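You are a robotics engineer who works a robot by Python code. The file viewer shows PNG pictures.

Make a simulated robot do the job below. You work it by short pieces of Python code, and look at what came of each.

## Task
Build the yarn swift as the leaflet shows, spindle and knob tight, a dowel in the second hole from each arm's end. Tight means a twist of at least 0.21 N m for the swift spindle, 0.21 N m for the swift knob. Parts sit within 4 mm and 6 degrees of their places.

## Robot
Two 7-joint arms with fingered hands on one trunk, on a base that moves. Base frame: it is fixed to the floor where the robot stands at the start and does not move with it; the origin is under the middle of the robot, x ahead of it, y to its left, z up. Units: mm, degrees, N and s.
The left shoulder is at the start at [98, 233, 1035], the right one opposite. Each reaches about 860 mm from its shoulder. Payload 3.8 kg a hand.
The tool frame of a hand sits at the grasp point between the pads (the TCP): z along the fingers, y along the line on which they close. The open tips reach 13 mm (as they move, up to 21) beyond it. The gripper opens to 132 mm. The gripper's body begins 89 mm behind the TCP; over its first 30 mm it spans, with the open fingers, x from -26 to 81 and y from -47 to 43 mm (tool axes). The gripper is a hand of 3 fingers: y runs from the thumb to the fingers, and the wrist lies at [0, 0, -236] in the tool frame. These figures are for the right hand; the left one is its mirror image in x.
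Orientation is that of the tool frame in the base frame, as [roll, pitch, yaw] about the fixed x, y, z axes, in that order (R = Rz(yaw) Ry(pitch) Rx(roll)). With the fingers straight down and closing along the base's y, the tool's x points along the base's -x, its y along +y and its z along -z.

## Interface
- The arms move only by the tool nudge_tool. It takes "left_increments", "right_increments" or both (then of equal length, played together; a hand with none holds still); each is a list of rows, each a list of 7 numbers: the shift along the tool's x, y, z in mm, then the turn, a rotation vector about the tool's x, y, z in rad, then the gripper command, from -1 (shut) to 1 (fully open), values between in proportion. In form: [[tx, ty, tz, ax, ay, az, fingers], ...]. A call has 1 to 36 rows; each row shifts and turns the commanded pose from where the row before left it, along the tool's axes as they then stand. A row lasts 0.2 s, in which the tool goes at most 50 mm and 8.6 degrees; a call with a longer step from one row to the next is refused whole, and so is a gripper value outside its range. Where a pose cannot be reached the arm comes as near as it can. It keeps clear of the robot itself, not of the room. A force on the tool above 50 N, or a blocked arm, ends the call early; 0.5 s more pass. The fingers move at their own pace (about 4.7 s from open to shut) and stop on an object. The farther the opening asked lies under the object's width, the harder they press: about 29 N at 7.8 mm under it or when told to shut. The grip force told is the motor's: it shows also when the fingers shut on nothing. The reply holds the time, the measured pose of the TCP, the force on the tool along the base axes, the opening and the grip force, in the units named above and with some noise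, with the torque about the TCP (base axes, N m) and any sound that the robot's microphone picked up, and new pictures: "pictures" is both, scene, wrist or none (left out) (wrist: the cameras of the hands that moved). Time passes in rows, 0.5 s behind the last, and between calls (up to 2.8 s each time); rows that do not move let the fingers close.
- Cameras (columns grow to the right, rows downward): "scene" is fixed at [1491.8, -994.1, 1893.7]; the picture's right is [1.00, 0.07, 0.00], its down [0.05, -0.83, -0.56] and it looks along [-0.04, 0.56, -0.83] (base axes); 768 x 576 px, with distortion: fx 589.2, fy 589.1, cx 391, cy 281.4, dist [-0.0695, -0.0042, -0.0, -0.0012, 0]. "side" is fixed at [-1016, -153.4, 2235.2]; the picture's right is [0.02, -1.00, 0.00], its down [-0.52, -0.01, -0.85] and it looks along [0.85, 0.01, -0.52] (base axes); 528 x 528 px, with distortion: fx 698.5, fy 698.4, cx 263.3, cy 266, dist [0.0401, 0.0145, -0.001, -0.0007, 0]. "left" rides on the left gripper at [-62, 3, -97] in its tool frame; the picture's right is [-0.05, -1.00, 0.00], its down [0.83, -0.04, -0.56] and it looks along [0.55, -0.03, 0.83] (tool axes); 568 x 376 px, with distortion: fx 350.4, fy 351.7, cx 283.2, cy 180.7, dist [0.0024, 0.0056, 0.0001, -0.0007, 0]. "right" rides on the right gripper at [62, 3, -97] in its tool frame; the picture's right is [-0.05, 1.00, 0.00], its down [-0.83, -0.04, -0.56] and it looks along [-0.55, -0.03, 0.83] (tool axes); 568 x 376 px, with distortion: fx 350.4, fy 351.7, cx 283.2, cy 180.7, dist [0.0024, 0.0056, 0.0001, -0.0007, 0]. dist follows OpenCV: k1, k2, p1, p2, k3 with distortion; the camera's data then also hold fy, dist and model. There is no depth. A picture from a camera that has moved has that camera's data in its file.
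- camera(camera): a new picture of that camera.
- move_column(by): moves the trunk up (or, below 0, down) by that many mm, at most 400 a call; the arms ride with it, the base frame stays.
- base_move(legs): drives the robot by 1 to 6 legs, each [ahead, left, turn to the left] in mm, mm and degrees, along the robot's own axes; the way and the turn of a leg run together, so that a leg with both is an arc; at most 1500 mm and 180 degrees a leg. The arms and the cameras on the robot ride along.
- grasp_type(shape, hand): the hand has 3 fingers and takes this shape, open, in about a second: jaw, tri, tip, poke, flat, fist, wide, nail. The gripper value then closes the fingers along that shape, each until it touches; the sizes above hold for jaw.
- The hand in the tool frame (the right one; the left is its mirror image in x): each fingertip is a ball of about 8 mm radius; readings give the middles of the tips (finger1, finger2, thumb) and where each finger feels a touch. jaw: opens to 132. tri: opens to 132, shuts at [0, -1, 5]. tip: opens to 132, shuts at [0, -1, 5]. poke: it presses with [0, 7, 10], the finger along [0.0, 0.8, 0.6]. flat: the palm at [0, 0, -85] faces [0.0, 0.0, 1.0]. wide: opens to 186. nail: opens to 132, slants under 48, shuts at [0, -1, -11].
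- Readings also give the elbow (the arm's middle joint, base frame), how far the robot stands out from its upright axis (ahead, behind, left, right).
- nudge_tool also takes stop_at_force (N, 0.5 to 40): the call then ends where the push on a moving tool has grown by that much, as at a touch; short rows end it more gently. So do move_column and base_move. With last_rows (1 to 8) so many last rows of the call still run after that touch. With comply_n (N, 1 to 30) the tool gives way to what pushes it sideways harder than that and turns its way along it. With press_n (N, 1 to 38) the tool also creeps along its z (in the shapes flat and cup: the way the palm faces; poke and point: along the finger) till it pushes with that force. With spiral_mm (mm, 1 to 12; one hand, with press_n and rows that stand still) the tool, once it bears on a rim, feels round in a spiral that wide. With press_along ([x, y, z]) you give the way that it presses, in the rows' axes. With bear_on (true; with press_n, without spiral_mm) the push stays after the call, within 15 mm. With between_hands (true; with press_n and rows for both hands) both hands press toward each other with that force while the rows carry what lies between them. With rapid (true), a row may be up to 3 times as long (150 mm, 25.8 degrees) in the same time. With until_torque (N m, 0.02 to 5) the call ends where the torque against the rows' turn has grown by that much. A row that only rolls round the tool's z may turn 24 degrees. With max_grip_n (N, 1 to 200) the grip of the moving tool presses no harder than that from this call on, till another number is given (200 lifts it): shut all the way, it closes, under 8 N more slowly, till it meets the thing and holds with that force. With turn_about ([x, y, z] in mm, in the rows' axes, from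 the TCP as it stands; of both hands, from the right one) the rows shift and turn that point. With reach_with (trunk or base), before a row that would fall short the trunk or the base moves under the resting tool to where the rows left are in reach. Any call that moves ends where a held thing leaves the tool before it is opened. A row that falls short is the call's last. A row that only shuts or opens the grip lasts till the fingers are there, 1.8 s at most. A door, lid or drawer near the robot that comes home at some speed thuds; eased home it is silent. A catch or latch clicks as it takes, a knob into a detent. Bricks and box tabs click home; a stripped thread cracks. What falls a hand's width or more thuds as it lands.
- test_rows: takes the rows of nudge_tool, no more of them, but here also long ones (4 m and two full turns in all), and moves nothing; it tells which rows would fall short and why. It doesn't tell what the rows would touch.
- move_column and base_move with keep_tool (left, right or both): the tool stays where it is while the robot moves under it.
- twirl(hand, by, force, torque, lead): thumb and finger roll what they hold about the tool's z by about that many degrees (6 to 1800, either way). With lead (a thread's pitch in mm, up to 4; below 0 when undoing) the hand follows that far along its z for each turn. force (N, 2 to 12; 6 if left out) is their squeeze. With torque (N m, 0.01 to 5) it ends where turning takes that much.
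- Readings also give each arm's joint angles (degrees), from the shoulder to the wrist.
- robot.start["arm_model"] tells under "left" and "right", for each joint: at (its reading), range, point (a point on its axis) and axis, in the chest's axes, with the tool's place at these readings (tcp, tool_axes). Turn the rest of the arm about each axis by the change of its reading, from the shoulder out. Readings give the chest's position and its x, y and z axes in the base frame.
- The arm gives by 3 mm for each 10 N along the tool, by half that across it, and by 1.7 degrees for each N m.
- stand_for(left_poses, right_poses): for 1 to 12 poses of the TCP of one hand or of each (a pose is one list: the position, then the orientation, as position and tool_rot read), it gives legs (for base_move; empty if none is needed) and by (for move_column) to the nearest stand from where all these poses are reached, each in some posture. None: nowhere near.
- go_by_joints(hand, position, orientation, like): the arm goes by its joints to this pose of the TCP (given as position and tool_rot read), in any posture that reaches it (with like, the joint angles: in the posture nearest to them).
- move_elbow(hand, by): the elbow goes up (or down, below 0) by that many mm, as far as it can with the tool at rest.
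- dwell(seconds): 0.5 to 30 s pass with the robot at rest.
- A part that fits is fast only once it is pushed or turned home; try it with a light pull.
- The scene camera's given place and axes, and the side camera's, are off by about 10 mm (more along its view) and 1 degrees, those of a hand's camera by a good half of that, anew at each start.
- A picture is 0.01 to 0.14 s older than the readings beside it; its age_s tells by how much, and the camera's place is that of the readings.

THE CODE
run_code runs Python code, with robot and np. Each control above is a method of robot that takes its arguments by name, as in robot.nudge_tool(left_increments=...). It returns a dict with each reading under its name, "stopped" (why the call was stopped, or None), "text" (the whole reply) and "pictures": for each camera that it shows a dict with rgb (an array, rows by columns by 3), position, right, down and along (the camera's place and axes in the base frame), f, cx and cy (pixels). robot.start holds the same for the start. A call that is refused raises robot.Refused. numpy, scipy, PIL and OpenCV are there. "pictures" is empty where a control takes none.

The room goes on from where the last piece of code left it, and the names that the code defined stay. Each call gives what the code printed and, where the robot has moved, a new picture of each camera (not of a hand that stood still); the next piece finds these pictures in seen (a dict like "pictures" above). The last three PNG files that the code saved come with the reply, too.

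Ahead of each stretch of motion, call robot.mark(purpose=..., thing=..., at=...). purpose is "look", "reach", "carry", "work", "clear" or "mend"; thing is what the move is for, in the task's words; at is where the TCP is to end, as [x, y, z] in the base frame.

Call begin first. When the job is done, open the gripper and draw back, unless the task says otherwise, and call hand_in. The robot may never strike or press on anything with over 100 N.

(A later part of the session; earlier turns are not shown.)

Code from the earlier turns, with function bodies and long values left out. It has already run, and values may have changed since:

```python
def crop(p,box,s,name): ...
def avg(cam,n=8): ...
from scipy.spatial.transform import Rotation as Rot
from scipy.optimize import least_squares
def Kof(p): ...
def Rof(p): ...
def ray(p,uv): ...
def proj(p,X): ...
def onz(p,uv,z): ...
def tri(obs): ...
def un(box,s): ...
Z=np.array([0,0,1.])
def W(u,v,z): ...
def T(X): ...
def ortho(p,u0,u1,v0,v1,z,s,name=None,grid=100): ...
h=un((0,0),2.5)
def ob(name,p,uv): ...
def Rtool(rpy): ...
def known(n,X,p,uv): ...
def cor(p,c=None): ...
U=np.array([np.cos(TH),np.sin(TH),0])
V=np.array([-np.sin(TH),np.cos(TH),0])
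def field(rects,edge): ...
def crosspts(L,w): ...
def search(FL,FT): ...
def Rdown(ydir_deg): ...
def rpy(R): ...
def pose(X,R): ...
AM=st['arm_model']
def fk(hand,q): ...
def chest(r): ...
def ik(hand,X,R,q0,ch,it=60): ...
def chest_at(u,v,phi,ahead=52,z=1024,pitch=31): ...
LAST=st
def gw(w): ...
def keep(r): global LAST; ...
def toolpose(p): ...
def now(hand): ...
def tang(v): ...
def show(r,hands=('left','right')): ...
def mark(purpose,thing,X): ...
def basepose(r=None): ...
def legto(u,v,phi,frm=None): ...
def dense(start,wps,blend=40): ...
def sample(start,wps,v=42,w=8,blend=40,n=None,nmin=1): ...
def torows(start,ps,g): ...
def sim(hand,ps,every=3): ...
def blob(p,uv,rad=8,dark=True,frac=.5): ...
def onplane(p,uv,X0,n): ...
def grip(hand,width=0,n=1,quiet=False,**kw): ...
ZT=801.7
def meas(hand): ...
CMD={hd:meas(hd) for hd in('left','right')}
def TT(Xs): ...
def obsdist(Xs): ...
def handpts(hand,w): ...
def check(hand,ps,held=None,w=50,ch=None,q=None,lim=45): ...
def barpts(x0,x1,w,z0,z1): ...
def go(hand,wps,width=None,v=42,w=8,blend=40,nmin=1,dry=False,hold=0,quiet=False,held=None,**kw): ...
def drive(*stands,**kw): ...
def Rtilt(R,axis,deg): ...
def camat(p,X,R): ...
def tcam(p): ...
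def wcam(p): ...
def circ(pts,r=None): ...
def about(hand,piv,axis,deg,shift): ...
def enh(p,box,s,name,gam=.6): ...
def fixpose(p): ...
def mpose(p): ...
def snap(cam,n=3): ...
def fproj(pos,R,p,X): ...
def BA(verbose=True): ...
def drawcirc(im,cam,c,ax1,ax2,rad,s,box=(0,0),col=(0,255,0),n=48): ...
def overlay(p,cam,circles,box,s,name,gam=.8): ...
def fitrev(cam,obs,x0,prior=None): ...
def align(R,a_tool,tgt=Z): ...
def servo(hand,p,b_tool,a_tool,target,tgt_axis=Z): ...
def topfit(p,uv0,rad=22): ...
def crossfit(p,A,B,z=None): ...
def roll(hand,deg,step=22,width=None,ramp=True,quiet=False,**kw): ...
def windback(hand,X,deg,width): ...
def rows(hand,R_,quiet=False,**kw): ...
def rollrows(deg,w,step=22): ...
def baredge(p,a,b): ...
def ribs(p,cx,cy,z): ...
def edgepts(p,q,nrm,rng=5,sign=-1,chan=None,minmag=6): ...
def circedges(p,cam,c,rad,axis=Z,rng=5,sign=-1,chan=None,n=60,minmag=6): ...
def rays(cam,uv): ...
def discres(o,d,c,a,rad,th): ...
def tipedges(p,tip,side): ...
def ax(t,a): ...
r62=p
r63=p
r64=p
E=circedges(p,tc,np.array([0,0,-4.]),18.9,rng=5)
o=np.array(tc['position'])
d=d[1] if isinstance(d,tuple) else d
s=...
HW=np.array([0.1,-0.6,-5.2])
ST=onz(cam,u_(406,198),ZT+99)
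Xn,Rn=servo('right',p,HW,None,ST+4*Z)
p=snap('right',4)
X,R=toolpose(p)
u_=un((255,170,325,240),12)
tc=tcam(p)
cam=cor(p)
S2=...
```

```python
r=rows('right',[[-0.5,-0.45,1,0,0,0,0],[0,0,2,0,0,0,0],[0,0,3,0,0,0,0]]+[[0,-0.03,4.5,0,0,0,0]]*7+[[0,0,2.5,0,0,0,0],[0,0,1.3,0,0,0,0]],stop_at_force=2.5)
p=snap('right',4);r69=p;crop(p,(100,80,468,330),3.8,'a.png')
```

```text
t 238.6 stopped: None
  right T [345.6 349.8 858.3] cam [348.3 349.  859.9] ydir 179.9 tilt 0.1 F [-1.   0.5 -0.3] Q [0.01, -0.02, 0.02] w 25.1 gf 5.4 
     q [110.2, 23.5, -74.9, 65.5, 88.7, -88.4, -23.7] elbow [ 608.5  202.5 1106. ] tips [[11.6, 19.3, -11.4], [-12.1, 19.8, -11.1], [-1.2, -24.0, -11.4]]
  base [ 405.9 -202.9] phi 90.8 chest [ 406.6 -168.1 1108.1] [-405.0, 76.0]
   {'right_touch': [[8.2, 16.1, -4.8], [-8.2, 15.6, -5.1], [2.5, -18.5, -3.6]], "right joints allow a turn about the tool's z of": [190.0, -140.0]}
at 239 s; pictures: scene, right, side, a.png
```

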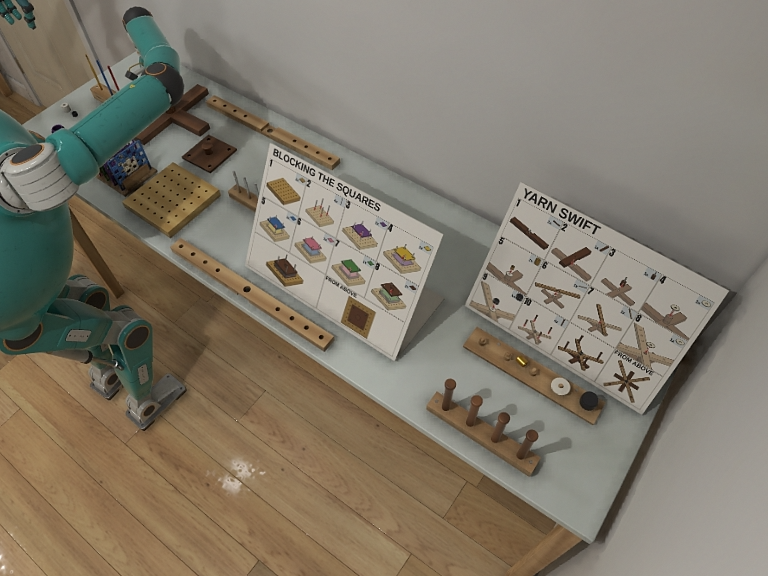

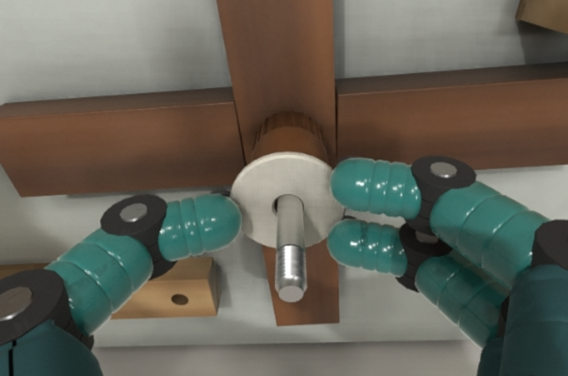

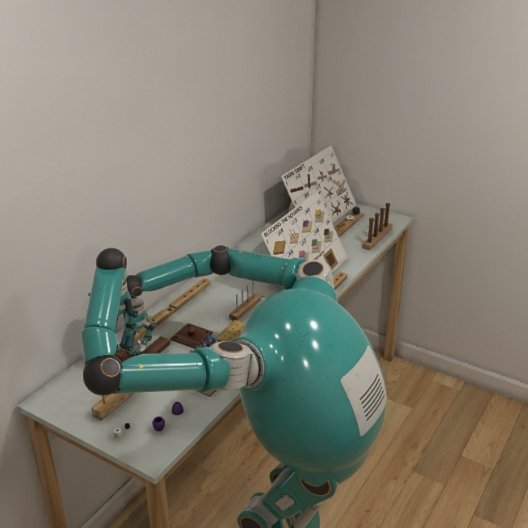

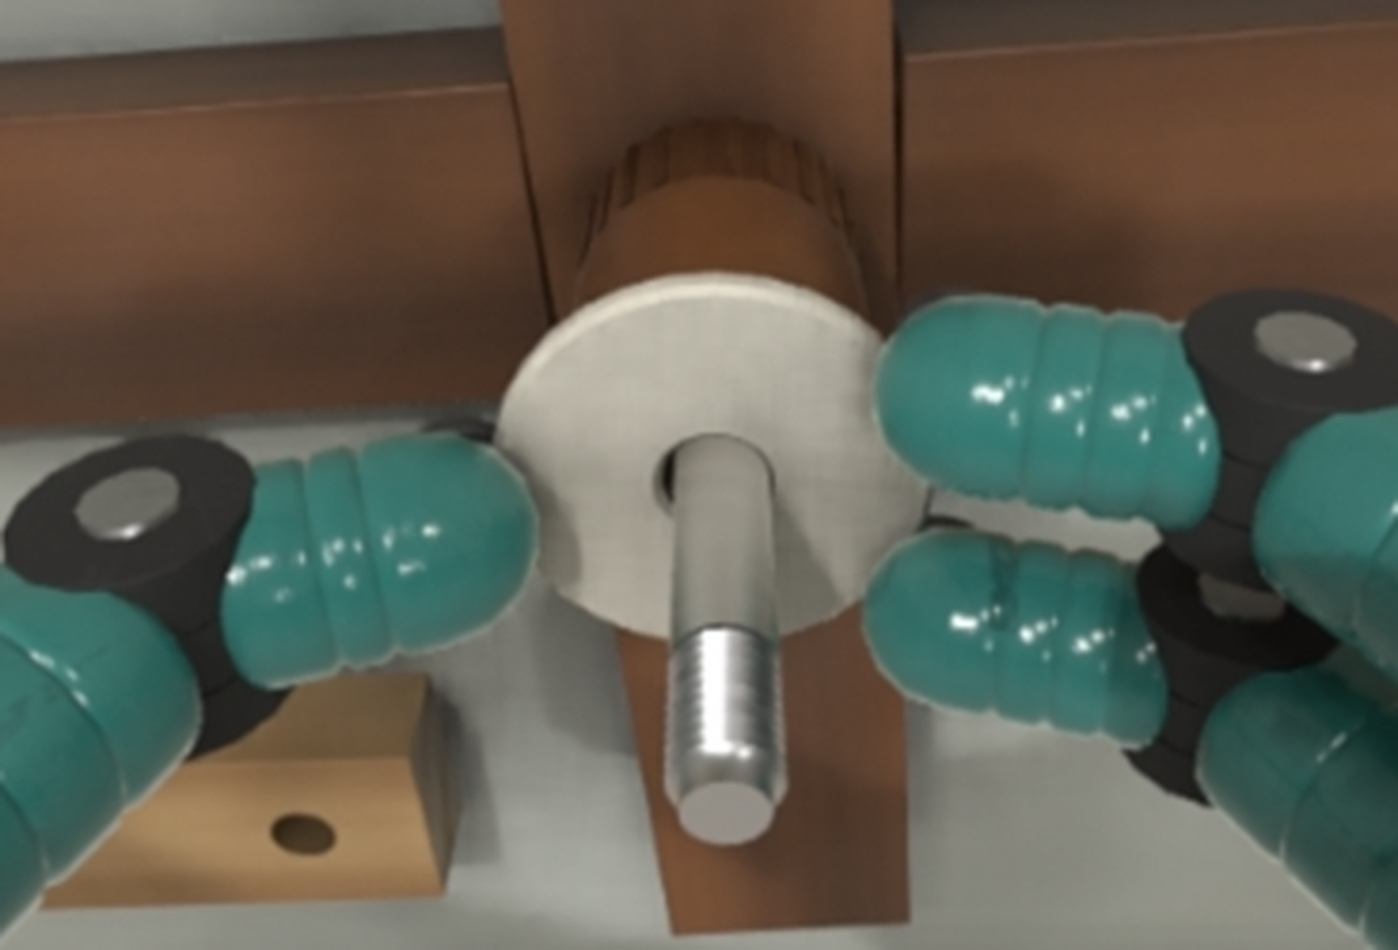

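```python
mark('clear','first washer',W(347,349,930))
r=grip('right',40)
p=snap('right',4);r70=p;crop(p,(100,80,468,330),3.8,'a.png')
crop(r63,(190,280,310,376),10,'b.png');crop(r62,(200,225,320,321),10,'c.png')
```

```text
t 239.8 stopped: None
  right T [345.7 349.7 858.4] cam [348.4 348.9 859.9] ydir -180.0 tilt 0.1 F [-0.4 -0.6  0.1] Q [-0.0, 0.02, 0.02] w 37.7 gf 0.1 
     q [110.1, 23.5, -74.8, 65.5, 88.7, -88.3, -23.7] elbow [ 608.5  202.5 1106. ] tips [[12.3, 27.6, -10.1], [-12.4, 27.7, -11.5], [-0.5, -29.0, -12.3]]
  base [ 405.9 -202.9] phi 90.8 chest [ 406.7 -168.  1108.1] [-405.0, 76.0]
   {'left_mean force': [0.12, 0.13, -0.25], 'right_mean force': [-0.35, 0.35, -0.05], "right joints allow a turn about the tool's z of": [190.0, -140.0]}
at 240 s; pictures: scene, right, side, a.png, b.png, c.png
```

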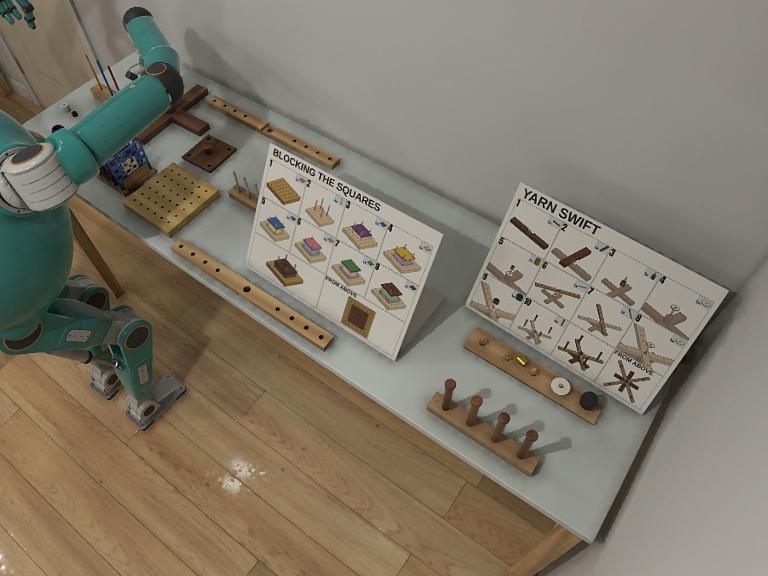

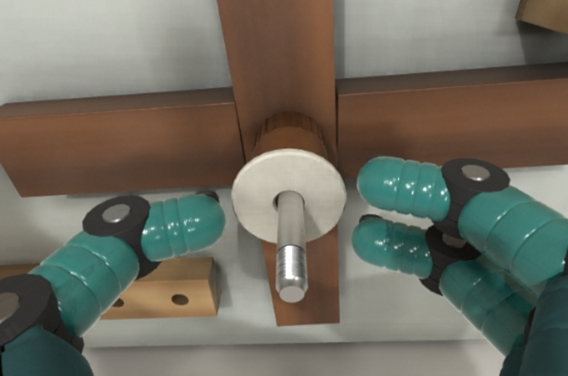

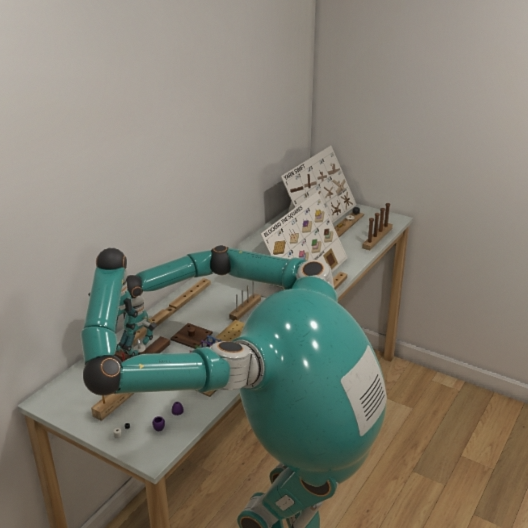

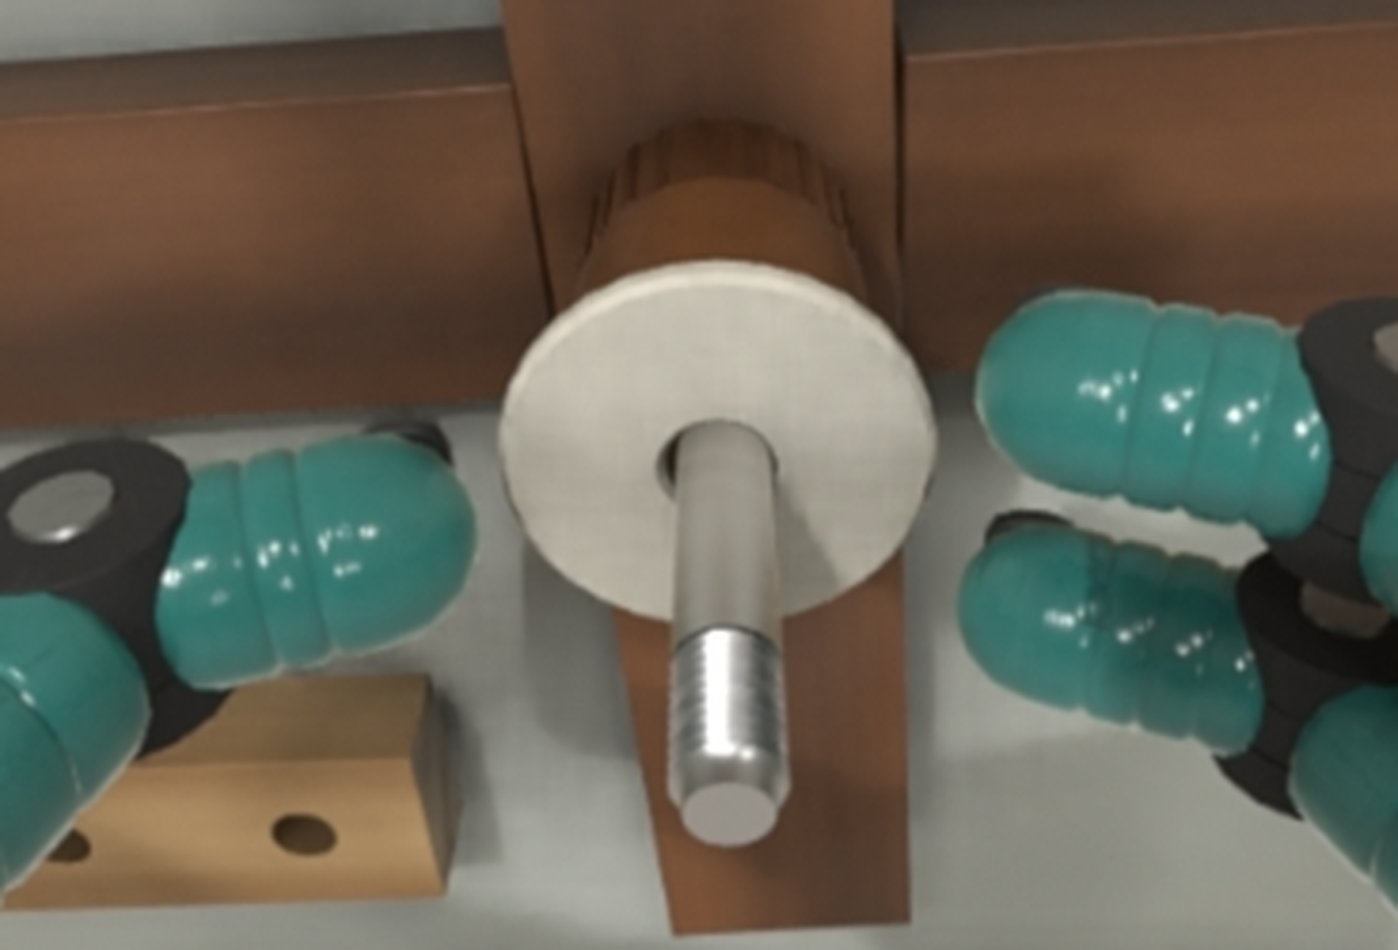

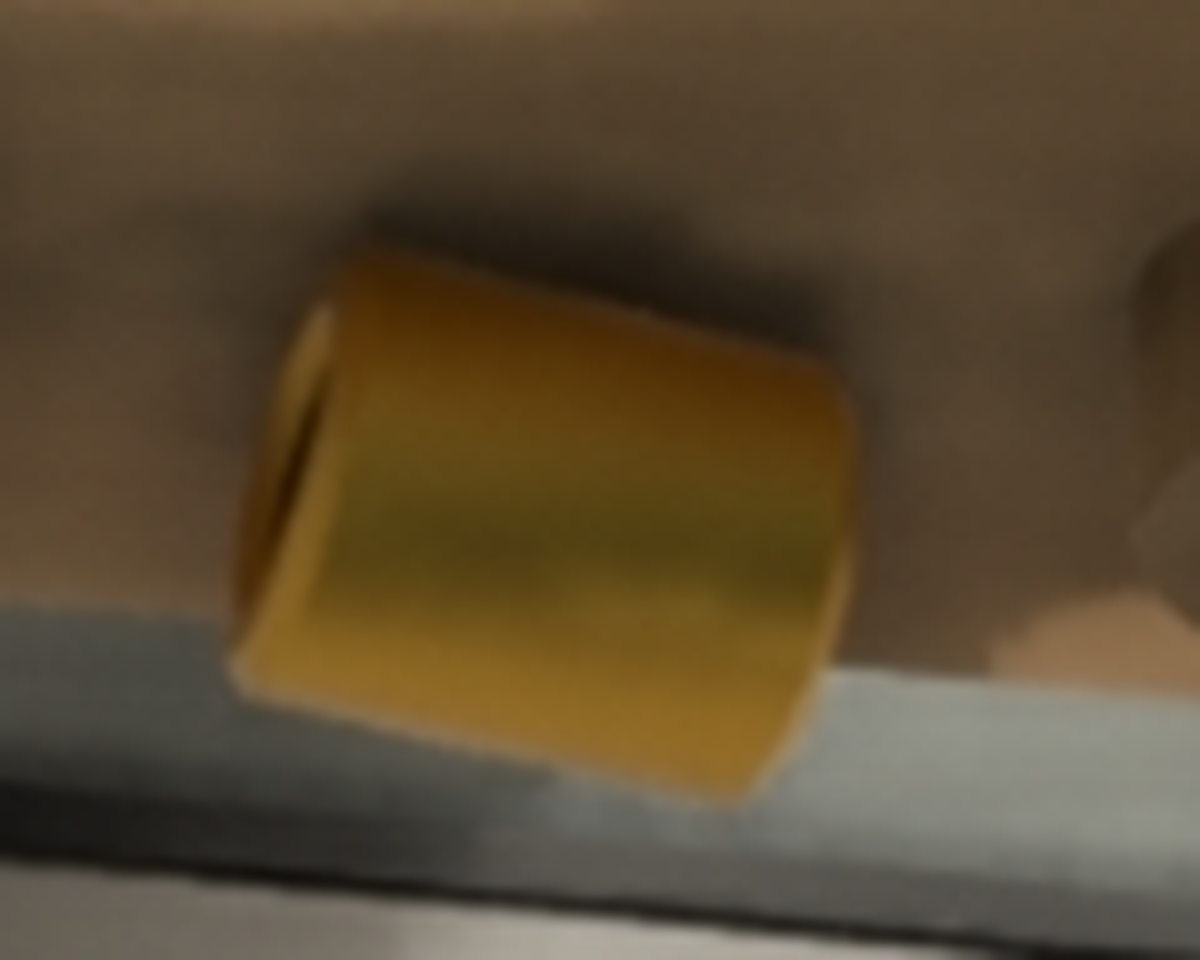

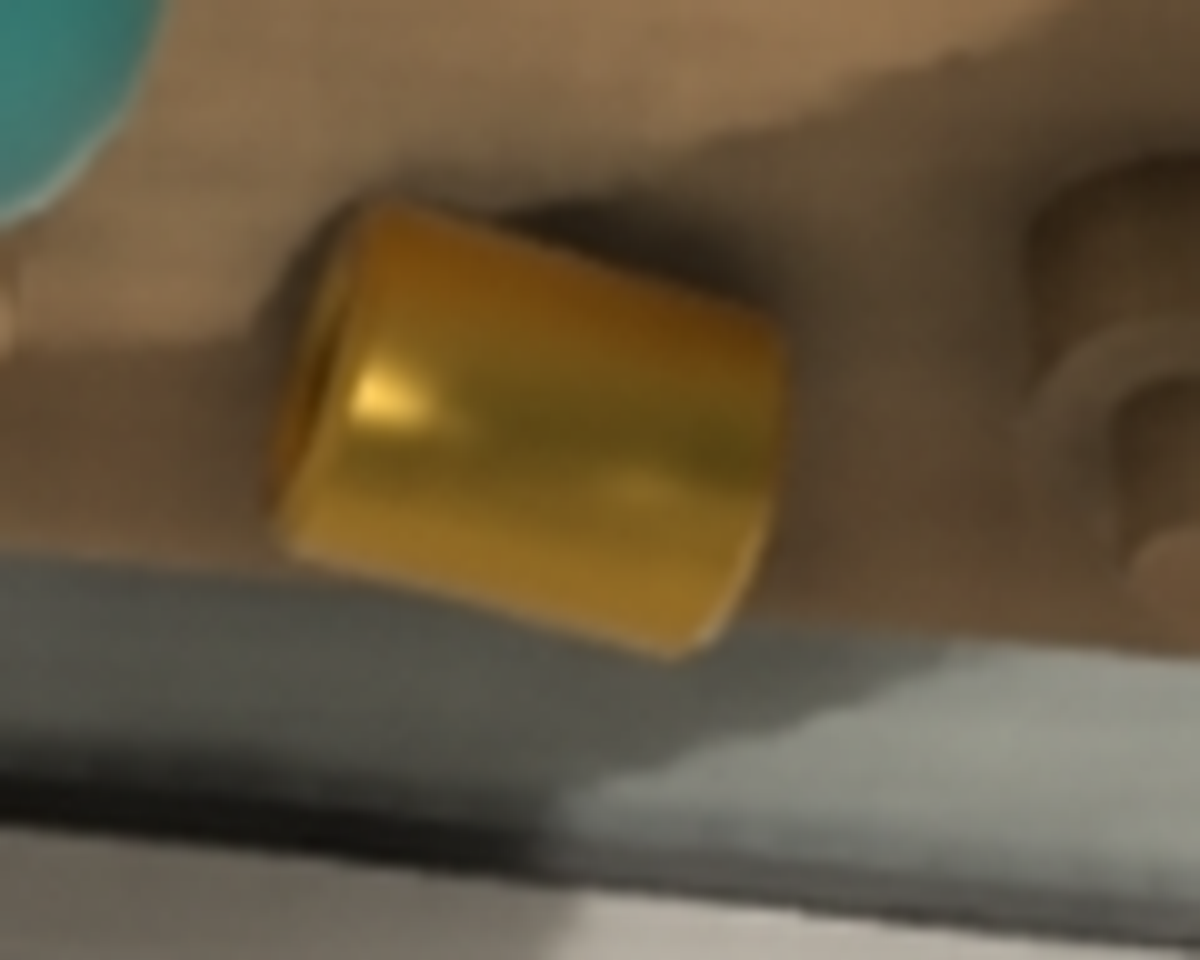

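```python
def cyldist(o,d,c,a,rad,L):
    "signed miss distance of rays from a finite cylinder"
    out=[]
    for dd in np.atleast_2d(d):
        t0=(c-o)@dd;P=o+np.linspace(t0-L-rad,t0+L+rad,400)[:,None]*dd-c;s=P@a;rr=np.linalg.norm(P-s[:,None]*a,axis=1)
        q=np.c_[abs(s)-L/2,rr-rad];out.append((np.linalg.norm(np.maximum(q,0),axis=1)+np.minimum(q.max(1),0)).min())
    return np.array(out)
ob=[(r63,un((190,280,310,376),10),[(420,255),(620,308),(790,356),(858,450),(850,590),(800,730),(700,800),(500,752),(280,700),(232,600),(262,420),(310,310)]),
    (r62,un((200,225,320,321),10),[(440,212),(600,265),(750,313),(790,400),(772,520),(730,620),(640,650),(480,603),(310,555),(268,480),(290,360),(335,260)])]
def f(x):
    c=W(x[0],x[1],ZT+x[5]);a=np.cos(x[2])*U+np.sin(x[2])*V;r=[]
    for p_,u_,pts in ob:
        cm=cor(p_);r+=list(cyldist(np.array(cm['position']),np.array([ray(cm,u_(*q))[1] for q in pts]),c,a,x[3],x[4]))
    return np.r_[r,.3*(x[5]-x[3]-8)]
s=least_squares(f,[1528,228,-.2,7.5,20,15.5],diff_step=1e-4,x_scale=[1,1,.05,1,1,1]);print(s.x,np.degrees(s.x[2]),s.fun.round(2).tolist())
cm=cor(r63)
print('board back',[T(onz(cm,h(*a),ZT+8)) for a in[(230,835),(900,880),(1180,905)]])
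print('leaflet bottom',[T(onz(cm,h(*a),ZT)) for a in[(230,880),(800,938)]],[T(onz(cor(r62),h(*a),ZT)) for a in[(330,752),(1000,822)]])
print('pedestal tops',[T(onz(cm,h(*a),ZT+18)) for a in[(400,795),(809,827)]],'pegs',[T(onz(cm,h(*a),ZT+27)) for a in[(382,848),(815,882)]])
for pp,pts in((r64,[((445,172),22),((133,213),10),((567,245),24),((15,301),12)]),(r63,[((492,175),22),((106,213),10)])):
    for uv,x_ in pts: print(onplane(tcam(pp),uv,np.array([x_,0,0.]),np.array([1,0,0.])))
```

```text
[1523.8  233.7   -0.3    8.2   20.8   11.4] -16.873862680995888 [0.29, 0.42, 0.44, -0.52, -0.44, -0.62, -0.37, -0.29, -0.18, 0.12, 0.71, 0.49, -0.16, -0.2, -0.15, 0.12, 0.52, 0.58, 0.13, 0.18, 0.31, -0.58, -0.27, -0.54, -1.46]
board back [array([1586.7,  248.1,  809.7]), array([1473.3,  245.8,  809.7]), array([1422.2,  246.4,  809.7])]
leaflet bottom [array([1594.9,  276.2,  801.7]), array([1483.4,  281.9,  801.7])] [array([1588.9,  282.8,  801.7]), array([1430.3,  287.4,  801.7])]
pedestal tops [array([1554.3,  218.6,  819.7]), array([1495.8,  218.1,  819.7])] pegs [array([1553.9,  217. ,  828.7]), array([1496.1,  216.9,  828.7])]
[ 22.   39.2 -23. ]
[ 10.  -44.  -20.4]
[ 24.   49.8 -51.1]
[ 12.  -56.8 -50.8]
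[ 22.   49.8 -25. ]
[ 10.  -51.9 -20. ]
at 240 s; pictures: none, as the robot has not moved
```

```python
def Rside(d,pitch=90):
    "tool pitched up from vertical toward table direction d; x ends up"
    R0=Rdown(d-90);return Rtilt(R0,R0[:,1],pitch)
Rh=Rside(150);print(tang(Rh[:,2]),Rh[:,0])
print(AM['right']['range'])
wp=[(W(347,349,940),Rdown(180)),(W(420,310,1010),Rdown(160)),(W(695,115,1020),Rdown(100))]
ps=sample(CMD['right'],wp,15,3,50);q1=check('right',ps,w=30)
for d in (135,150,163,175):
    ps=sample((W(695,115,1020),Rdown(100)),[(W(695,115,1020),Rdown(75)),(W(450,300,1000),Rside(d,55)),(W(340,353,930),Rside(d)),(W(340,353,892),Rside(d))],15,3,50)
    print(d);check('right',ps,w=16,q=q1)
cp,cR=chest(LAST);print(T(fk('right',LAST['right_joint angles'])[2][1]@cR.T+cp))
```

```text
150.0 [-0. -0.  1.]
[[-66.0, 170.0], [-23.0, 147.0], [-147.0, 147.0], [2.0, 144.0], [-164.0, 164.0], [-115.0, 115.0], [-172.0, 172.0]]
ikerr 0.3 q [109. 107. -58. 138. 120. -95.  51.] elbow [ 941.1  -50.1 1216.9] []
135
ikerr 0.3 q [ 54.  38. -52. 111. -29. -26. 164.] elbow [779.6  63.5 876.3] [((-3, 45), ('arm', 'squares')), ((8, 45), ('arm', 'board')), ((12, 45), ('hand', 'squares')), ((33, 37), ('arm', 'leafB')), ((44, 45), ('hand', 'board'))]
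150
ikerr 0.3 q [ 56.  42. -49. 104.  18.  -3. 123.] elbow [796.6  73.6 896.6] [((22, 44), ('arm', 'board')), ((33, 37), ('arm', 'leafB')), ((40, 44), ('arm', 'lidknob')), ((42, 44), ('hand', 'lidknob')), ((43, 44), ('arm', 'lid'))]
163
ikerr 0.3 q [ 54.  35. -36.  93. 120. -26.  16.] elbow [772.4  68.  876. ] [((9, 44), ('arm', 'board')), ((20, 44), ('arm', 'lidknob')), ((28, 40), ('arm', 'rods')), ((29, 44), ('hand', 'lidknob')), ((33, 37), ('arm', 'leafB')), ((37, 44), ('arm', 'lid')), ((40, 44), ('arm', 'rodrack'))]
175
ikerr 0.3 q [ 62.  37. -41.  81. 139. -41.   2.] elbow [764.8 101.2 904.4] [((9, 41), ('arm', 'rods')), ((24, 44), ('arm', 'lidknob')), ((26, 44), ('arm', 'board')), ((33, 44), ('hand', 'lidknob')), ((34, 36), ('arm', 'leafB')), ((35, 44), ('arm', 'rodrack')), ((42, 44), ('arm', 'lid')), ((44, 44), ('hand', 'lid'))]
[ 640.9 -118.2 1116.9]
at 240 s; pictures: none, as the robot has not moved
```

```python
def ike(hand,X,R,q0,ch,ez):
    cp,cR=ch;lim=np.array(AM[hand]['range'])
    def f(q):
        p_,Rr,pts,axs=fk(hand,q)
        return np.r_[cR@p_+cp-X,200*Rot.from_matrix(R@(cR@Rr).T).as_rotvec(),.2*((cR@pts[3]+cp)[2]-ez)]
    s=least_squares(f,np.clip(q0,lim[:,0]+1,lim[:,1]-1),bounds=(lim[:,0],lim[:,1]));return s.x,np.abs(s.fun).max(),cR@fk(hand,s.x)[2][3]+cp
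def jpath(hand,qa,qb,ch,w=20,held=None,n=25,lim=60):
    cp,cR=ch;best={};tr=[]
    for i,q in enumerate(np.linspace(qa,qb,n)):
        p_,Rr,pts,_=fk(hand,q);X=cR@p_+cp;R=cR@Rr;pts=pts@cR.T+cp;hp=handpts(hand,w);tr.append(T(X).round().tolist())
        G={'hand':(X+hp[:,:3]@R.T,hp[:,3]),'arm':(np.vstack([np.linspace(pts[1],pts[3],10),np.linspace(pts[3],pts[5],10)]),np.r_[np.full(10,50),np.linspace(52,38,10)])}
        if held is not None: G['held']=(X+held[:,:3]@R.T,held[:,3])
        for g,(Xs,rad) in G.items():
            for nme,d in obsdist(Xs).items():
                m=(d-rad).min()
                if m<best.get((g,nme),(lim,0))[0]: best[(g,nme)]=(round(float(m)),i)
    print(tr[::4],sorted([(v,k) for k,v in best.items()]))
ch=chest(LAST)
qt,_,_=ik('right',W(695,115,1020),Rdown(75),q1,ch);print(qt)
for d in (145,155,165):
    for ez in (1000,1080):
        q,e,el=ike('right',W(340,353,935),Rside(d),[80,50,-50,100,80,-40,60],ch,ez);print(d,ez,q.round(),round(e,1),T(el));jpath('right',qt,q,ch)
        check('right',sample((W(340,353,935),Rside(d)),[(W(340,353,888),Rside(d))],10,3),w=16,q=q,lim=60)
```

```text
[109.3 107.1 -58.9 138.2 120.2 -94.7  76. ]
145 1000 [ 67.  49. -58. 112. -22. -18. 172.] 9.9 [811.8 107.3 950.3]
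[[695.0, 115.0, 1020.0], [663.0, 230.0, 997.0], [615.0, 326.0, 984.0], [552.0, 390.0, 978.0], [481.0, 415.0, 972.0], [408.0, 401.0, 960.0], [340.0, 353.0, 937.0]] [((33, 21), ('arm', 'leafB')), ((44, 24), ('arm', 'squares')), ((51, 24), ('hand', 'squares')), ((55, 24), ('arm', 'rods'))]
ikerr 0.2 q [ 57.  42. -53. 106. -31. -11. 171.] elbow [796.5  75.1 898. ] [((21, 6), ('arm', 'board')), ((37, 6), ('arm', 'squares')), ((39, 6), ('hand', 'board')), ((44, 0), ('arm', 'leafB')), ((44, 6), ('arm', 'lid')), ((44, 6), ('hand', 'squares')), ((47, 6), ('hand', 'lid')), ((50, 6), ('arm', 'lidknob')), ((51, 6), ('hand', 'lidknob')), ((54, 1), ('arm', 'rods'))]
145 1080 [ 70.  50. -61. 113. -19. -19. 172.] 22.8 [814.6 115.2 966.1]
[[695.0, 115.0, 1020.0], [665.0, 228.0, 997.0], [618.0, 322.0, 985.0], [556.0, 386.0, 979.0], [485.0, 413.0, 973.0], [411.0, 400.0, 962.0], [340.0, 353.0, 939.0]] [((34, 21), ('arm', 'leafB')), ((49, 24), ('arm', 'squares')), ((55, 24), ('hand', 'squares')), ((58, 24), ('arm', 'rods'))]
ikerr 0.2 q [ 57.  42. -53. 106. -31. -11. 171.] elbow [796.5  75.1 898. ] [((21, 6), ('arm', 'board')), ((37, 6), ('arm', 'squares')), ((39, 6), ('hand', 'board')), ((44, 0), ('arm', 'leafB')), ((44, 6), ('arm', 'lid')), ((44, 6), ('hand', 'squares')), ((47, 6), ('hand', 'lid')), ((50, 6), ('arm', 'lidknob')), ((51, 6), ('hand', 'lidknob')), ((54, 1), ('arm', 'rods'))]
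155 1000 [ 77.  54. -70. 106.  95.  12.  63.] 0.0 [ 818.6  129.4 1000. ]
[[695.0, 115.0, 1020.0], [617.0, 175.0, 997.0], [541.0, 228.0, 980.0], [473.0, 273.0, 966.0], [415.0, 310.0, 956.0], [370.0, 338.0, 946.0], [340.0, 353.0, 935.0]] [((37, 23), ('arm', 'leafB')), ((48, 24), ('arm', 'rods'))]
ikerr 0.2 q [ 76.  51. -76. 100.  81.  17.  75.] elbow [808.6 129.5 985.3] [((26, 6), ('arm', 'lidknob')), ((30, 6), ('arm', 'rods')), ((30, 6), ('hand', 'lidknob')), ((38, 0), ('arm', 'leafB')), ((38, 6), ('arm', 'board')), ((38, 6), ('arm', 'lid')), ((44, 6), ('hand', 'lid')), ((56, 6), ('hand', 'board'))]
155 1080 [ 97.  56. -97. 106. 100.  30.  70.] 0.0 [ 799.5  162.2 1080. ]
[[695.0, 115.0, 1020.0], [609.0, 177.0, 997.0], [531.0, 233.0, 982.0], [463.0, 282.0, 969.0], [410.0, 321.0, 957.0], [369.0, 346.0, 945.0], [340.0, 353.0, 935.0]] [((57, 22), ('arm', 'leafB'))]
ikerr 0.2 q [ 93.  52. -99. 100.  94.  33.  73.] elbow [ 788.4  163.5 1051.1] [((25, 6), ('arm', 'lidknob')), ((30, 6), ('hand', 'lidknob')), ((38, 6), ('arm', 'board')), ((38, 6), ('arm', 'lid')), ((44, 6), ('hand', 'lid')), ((53, 6), ('arm', 'rods')), ((56, 6), ('hand', 'board')), ((60, 2), ('arm', 'leafB'))]
165 1000 [ 70.  50. -57.  97. 164. -16. -10.] 6.3 [810.5 119.3 968.3]
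[[695.0, 115.0, 1020.0], [609.0, 134.0, 1008.0], [526.0, 156.0, 1008.0], [455.0, 189.0, 1014.0], [400.0, 237.0, 1013.0], [362.0, 296.0, 990.0], [340.0, 353.0, 936.0]] [((29, 24), ('arm', 'rods')), ((35, 21), ('arm', 'leafB'))]
ikerr 0.2 q [ 64.  45. -54.  92. 163. -20. -15.] elbow [796.9 103.9 931. ] [((14, 5), ('arm', 'rods')), ((16, 6), ('arm', 'lidknob')), ((25, 6), ('hand', 'lidknob')), ((36, 6), ('arm', 'board')), ((38, 6), ('arm', 'lid')), ((42, 0), ('arm', 'leafB')), ((42, 6), ('hand', 'lid')), ((48, 6), ('arm', 'rodrack'))]
165 1080 [ 73.  51. -59.  98. 164. -15.  -8.] 19.9 [813.  124.1 980.3]
[[695.0, 115.0, 1020.0], [609.0, 134.0, 1008.0], [527.0, 156.0, 1009.0], [456.0, 190.0, 1015.0], [401.0, 238.0, 1014.0], [363.0, 297.0, 991.0], [340.0, 353.0, 938.0]] [((35, 22), ('arm', 'leafB')), ((35, 24), ('arm', 'rods'))]
ikerr 0.1 q [ 64.  45. -54.  92. 162. -20. -15.] elbow [796.8 103.8 930.8] [((14, 5), ('arm', 'rods')), ((16, 6), ('arm', 'lidknob')), ((25, 6), ('hand', 'lidknob')), ((36, 6), ('arm', 'board')), ((38, 6), ('arm', 'lid')), ((42, 0), ('arm', 'leafB')), ((42, 6), ('hand', 'lid')), ((47, 6), ('arm', 'rodrack'))]
at 240 s; pictures: none, as the robot has not moved
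```

```python
ch2=(ch[0]-70*U,ch[1])
for d in (165,175,185):
    for ez in (1000,1080):
        q,e,el=ike('right',W(337,350,935),Rside(d),[80,50,-60,90,-20,40,160],ch2,ez);print(d,ez,'A',q.round(),round(e,1),T(el))
        q,e,el=ike('right',W(337,350,935),Rside(d),[80,50,-60,90,60,40,100],ch2,ez);print(d,ez,'B',q.round(),round(e,1),T(el));jpath('right',qt,q,ch2)
        check('right',sample((W(337,350,935),Rside(d)),[(W(337,350,888),Rside(d))],10,3),w=16,q=q,ch=ch2,lim=60)
```

```text
165 1000 A [ 70.  60. -61. 100.   6.  23. 152.] 0.0 [ 786.5   98.4 1000. ]
165 1000 B [ 70.  60. -61. 100.   6.  23. 152.] 0.0 [ 786.5   98.4 1000. ]
[[625.0, 115.0, 1020.0], [577.0, 237.0, 1008.0], [530.0, 340.0, 1011.0], [481.0, 408.0, 1017.0], [430.0, 432.0, 1013.0], [380.0, 411.0, 988.0], [337.0, 350.0, 935.0]] [((54, 24), ('arm', 'rods'))]
ikerr 0.1 q [ 66.  56. -61.  94.   5.  26. 147.] elbow [775.5  92.9 971. ] [((16, 6), ('arm', 'lidknob')), ((25, 6), ('hand', 'lidknob')), ((35, 6), ('arm', 'rods')), ((38, 6), ('arm', 'lid')), ((43, 6), ('hand', 'lid')), ((47, 6), ('arm', 'board'))]
165 1080 A [ 91.  64. -92. 100.  51.  32. 116.] 0.0 [ 774.6  131.9 1080. ]
165 1080 B [ 91.  64. -92. 100.  51.  32. 116.] 0.0 [ 774.6  131.9 1080. ]
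[[625.0, 115.0, 1020.0], [564.0, 212.0, 1000.0], [511.0, 299.0, 989.0], [464.0, 365.0, 980.0], [418.0, 399.0, 970.0], [374.0, 394.0, 956.0], [337.0, 350.0, 935.0]] []
ikerr 0.1 q [ 87.  60. -93.  94.  50.  35. 114.] elbow [ 763.5  135.3 1051.1] [((16, 6), ('arm', 'lidknob')), ((25, 6), ('hand', 'lidknob')), ((38, 6), ('arm', 'lid')), ((43, 6), ('hand', 'lid')), ((57, 6), ('arm', 'rods'))]
175 1000 A [ 73.  57. -61.  89.  -4.  38. 162.] 0.0 [ 769.2  113.8 1000. ]
175 1000 B [ 73.  57. -61.  89.  -4.  38. 162.] 0.0 [ 769.2  113.8 1000. ]
[[625.0, 115.0, 1020.0], [572.0, 257.0, 1020.0], [524.0, 373.0, 1041.0], [476.0, 443.0, 1062.0], [425.0, 459.0, 1060.0], [374.0, 425.0, 1019.0], [337.0, 350.0, 935.0]] [((46, 24), ('arm', 'rods'))]
ikerr 0.1 q [ 69.  53. -61.  84.  -5.  42. 158.] elbow [757.  110.  973.1] [((19, 6), ('arm', 'lidknob')), ((27, 6), ('arm', 'rods')), ((28, 6), ('hand', 'lidknob')), ((38, 6), ('arm', 'lid')), ((42, 6), ('hand', 'lid')), ((58, 6), ('arm', 'board'))]
175 1080 A [ 94.  61. -93.  90.  33.  43. 135.] 0.0 [ 757.6  144.6 1080. ]
175 1080 B [ 94.  61. -93.  90.  33.  43. 135.] 0.0 [ 757.6  144.6 1080. ]
[[625.0, 115.0, 1020.0], [565.0, 235.0, 1008.0], [516.0, 341.0, 1008.0], [471.0, 415.0, 1009.0], [423.0, 443.0, 1003.0], [373.0, 420.0, 979.0], [337.0, 350.0, 935.0]] []
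ikerr 0.1 q [ 89.  57. -94.  84.  32.  46. 132.] elbow [ 745.9  147.3 1049.9] [((19, 6), ('arm', 'lidknob')), ((28, 6), ('hand', 'lidknob')), ((38, 6), ('arm', 'lid')), ((42, 6), ('hand', 'lid')), ((57, 6), ('arm', 'rods'))]
185 1000 A [ 77.  52. -61.  77.  -9.  55. 167.] 0.0 [ 742.7  133.4 1000. ]
185 1000 B [ 77.  52. -61.  77.  -9.  55. 167.] 0.0 [ 742.7  133.4 1000. ]
[[625.0, 115.0, 1020.0], [565.0, 275.0, 1032.0], [515.0, 401.0, 1071.0], [468.0, 471.0, 1105.0], [416.0, 479.0, 1102.0], [365.0, 434.0, 1043.0], [337.0, 350.0, 935.0]] [((38, 15), ('hand', 'wall')), ((48, 24), ('arm', 'rods'))]
ikerr 0.1 q [ 74.  48. -62.  71. -10.  58. 162.] elbow [728.5 131.  975.6] [((30, 6), ('arm', 'rods')), ((36, 6), ('arm', 'lidknob')), ((41, 6), ('arm', 'lid')), ((42, 6), ('hand', 'lid')), ((48, 6), ('hand', 'lidknob'))]
185 1080 A [ 97.  56. -96.  78.  25.  57. 144.] 0.0 [ 730.1  161.9 1080. ]
185 1080 B [ 97.  56. -96.  78.  25.  57. 144.] 0.0 [ 730.1  161.9 1080. ]
[[625.0, 115.0, 1020.0], [560.0, 254.0, 1016.0], [512.0, 375.0, 1026.0], [468.0, 454.0, 1037.0], [417.0, 475.0, 1032.0], [365.0, 437.0, 998.0], [337.0, 350.0, 935.0]] [((45, 15), ('hand', 'wall'))]
ikerr 0.1 q [ 92.  51. -97.  71.  24.  60. 141.] elbow [ 716.6  164.1 1049.3] [((41, 6), ('arm', 'lid')), ((42, 6), ('arm', 'lidknob')), ((42, 6), ('hand', 'lid')), ((48, 6), ('hand', 'lidknob'))]
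at 240 s; pictures: none, as the robot has not moved
```

```python
wp=[(W(347.5,349,945),Rdown(180)),(W(420,310,1010),Rdown(160)),(W(695,115,1020),Rdown(110))]
r=go('right',wp,blend=40,width=40)
mark('reach','spacer',W(1524.5,228,ZT+6))
r=drive((1090,-205,90))
wp=[(W(1480,195,990),Rdown(85)),(W(1523,222,905),Rdown(73)),(W(1524,226,858),Rdown(73))]
go('right',wp,dry=True,width=25)
```

```text
t 243.3 stopped: None
  right T [ 694.4  116.7 1019.6] cam [ 694.5  115.5 1019.1] ydir 110.0 tilt 0.1 F [-0.8 -0.6  0.4] Q [0.04, -0.0, 0.02] w 37.6 gf 0.1 
     q [106.8, 106.6, -55.4, 137.6, 120.5, -95.4, 41.3] elbow [ 941.2  -50.  1214.2] tips [[12.3, 27.6, -10.1], [-12.4, 27.7, -11.5], [-0.5, -29.0, -12.3]]
  base [ 405.9 -202.9] phi 90.8 chest [ 406.1 -169.9 1104.8] [-405.0, 76.0]
   {"right joints allow a turn about the tool's z of": [130.0, -210.0]}
   target [ 695.  115. 1020.] meas [ 694.4  116.1 1019.4]
t 249.5 stopped: None
  left T [ 806.   178.8 1115.6] cam [ 805.   178.5 1116.3] ydir -177.3 tilt 0.1 F [-1.1 -0.5  0.1] Q [0.03, 0.01, -0.01] w 51.9 gf 0.1 
     q [112.3, 89.6, -47.0, 113.7, -59.5, 115.1, -25.4] elbow [ 586.    31.4 1209.6] tips [[-12.7, 32.8, 5.1], [11.9, 33.5, 5.4], [0.1, -34.7, 4.4]]
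  right T [1382.1   97.2 1019.4] cam [1382.    97.2 1021.8] ydir 107.9 tilt 0.1 F [ 0.3  0.8 -0.3] Q [-0.04, 0.02, 0.0] w 37.6 gf 0.0 
     q [106.8, 106.5, -55.4, 137.6, 120.5, -95.5, 41.3] elbow [1621.5  -75.  1213.6] tips [[12.3, 27.6, -10.1], [-12.4, 27.7, -11.5], [-0.5, -29.0, -12.3]]
  base [1084.3 -211.4] phi 88.8 chest [1083.9 -176.4 1106. ] [-404.0, 77.0]
ikerr 0.3 q [ 86. 100. -73. 107.  99. -74.  43.] elbow [1625.7  -44.8 1170.1] [((33, 20), ('hand', 'pboard')), ((35, 20), ('hand', 'leafY'))]
9 every row is in reach
at 249 s; pictures: scene, right, left, side
```

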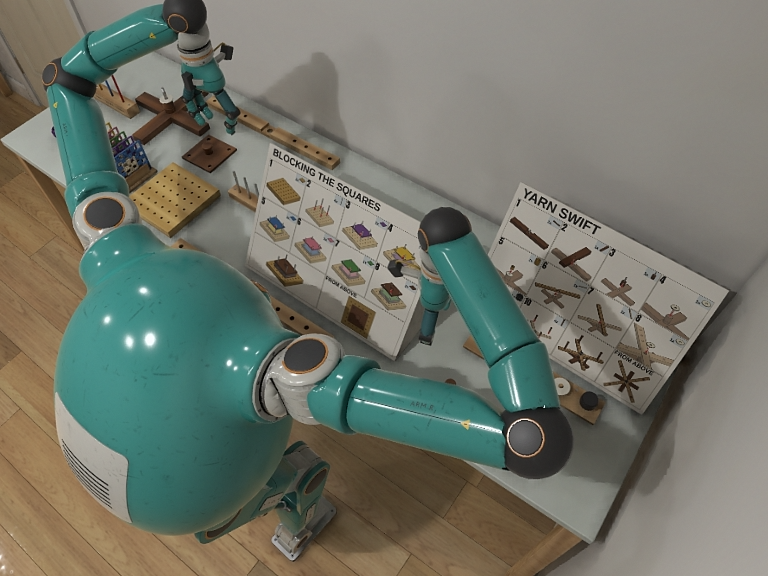

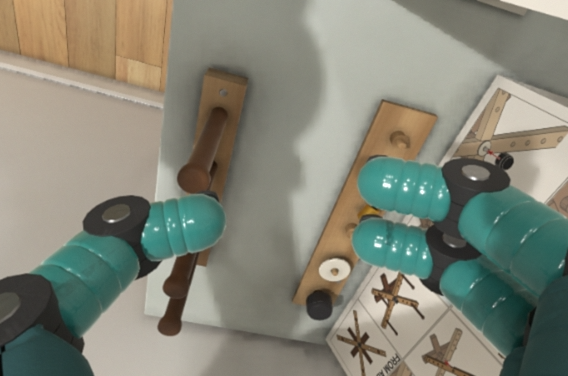

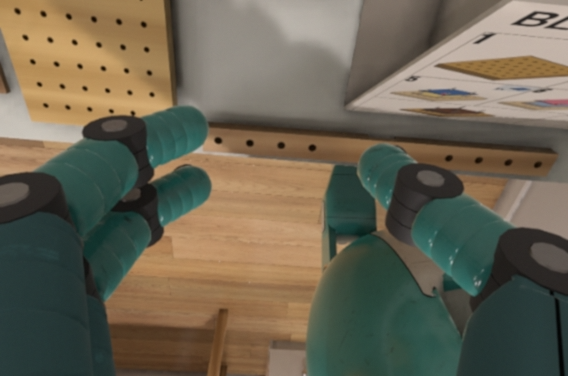

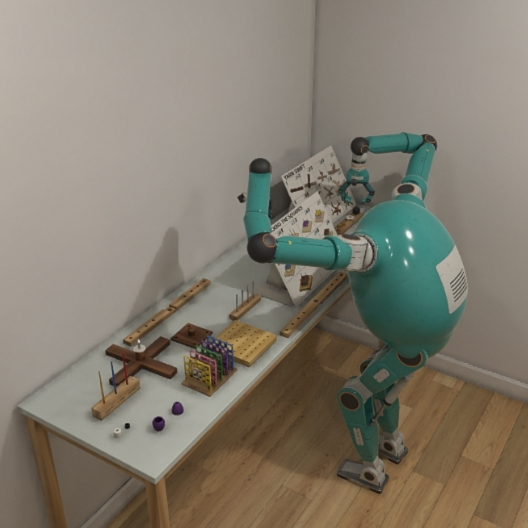

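```python
r71=snap('right',2)
wp=[(W(1480,195,990),Rdown(85)),(W(1523,224,900),Rdown(73)),(W(1524,226.5,838),Rdown(73))]
r=go('right',wp,width=26)
p=snap('right',4);r72=p;crop(p,(0,0,568,376),2.5,'a.png');crop(p,(240,100,350,210),9,'b.png')
```

```text
t 251.6 stopped: None
  right T [1524.3  225.1  836.3] cam [1524.   226.1  837.4] ydir 72.7 tilt 0.1 F [0.1 0.5 0.1] Q [0.01, 0.03, 0.01] w 26.2 gf 0.1 
     q [80.8, 98.9, -70.0, 106.7, 96.7, -72.6, 44.1] elbow [1623.6  -41.4 1156.3] tips [[11.7, 20.7, -11.3], [-13.0, 20.7, -10.3], [-0.1, -22.2, -12.1]]
  base [1084.1 -211.3] phi 88.8 chest [1083.3 -176.3 1106. ] [-404.0, 77.0]
   {"right joints allow a turn about the tool's z of": [120.0, -210.0]}
   target [1524.   226.5  838. ] meas [1524.1  225.6  836.9]
at 252 s; pictures: scene, right, side, a.png, b.png
```

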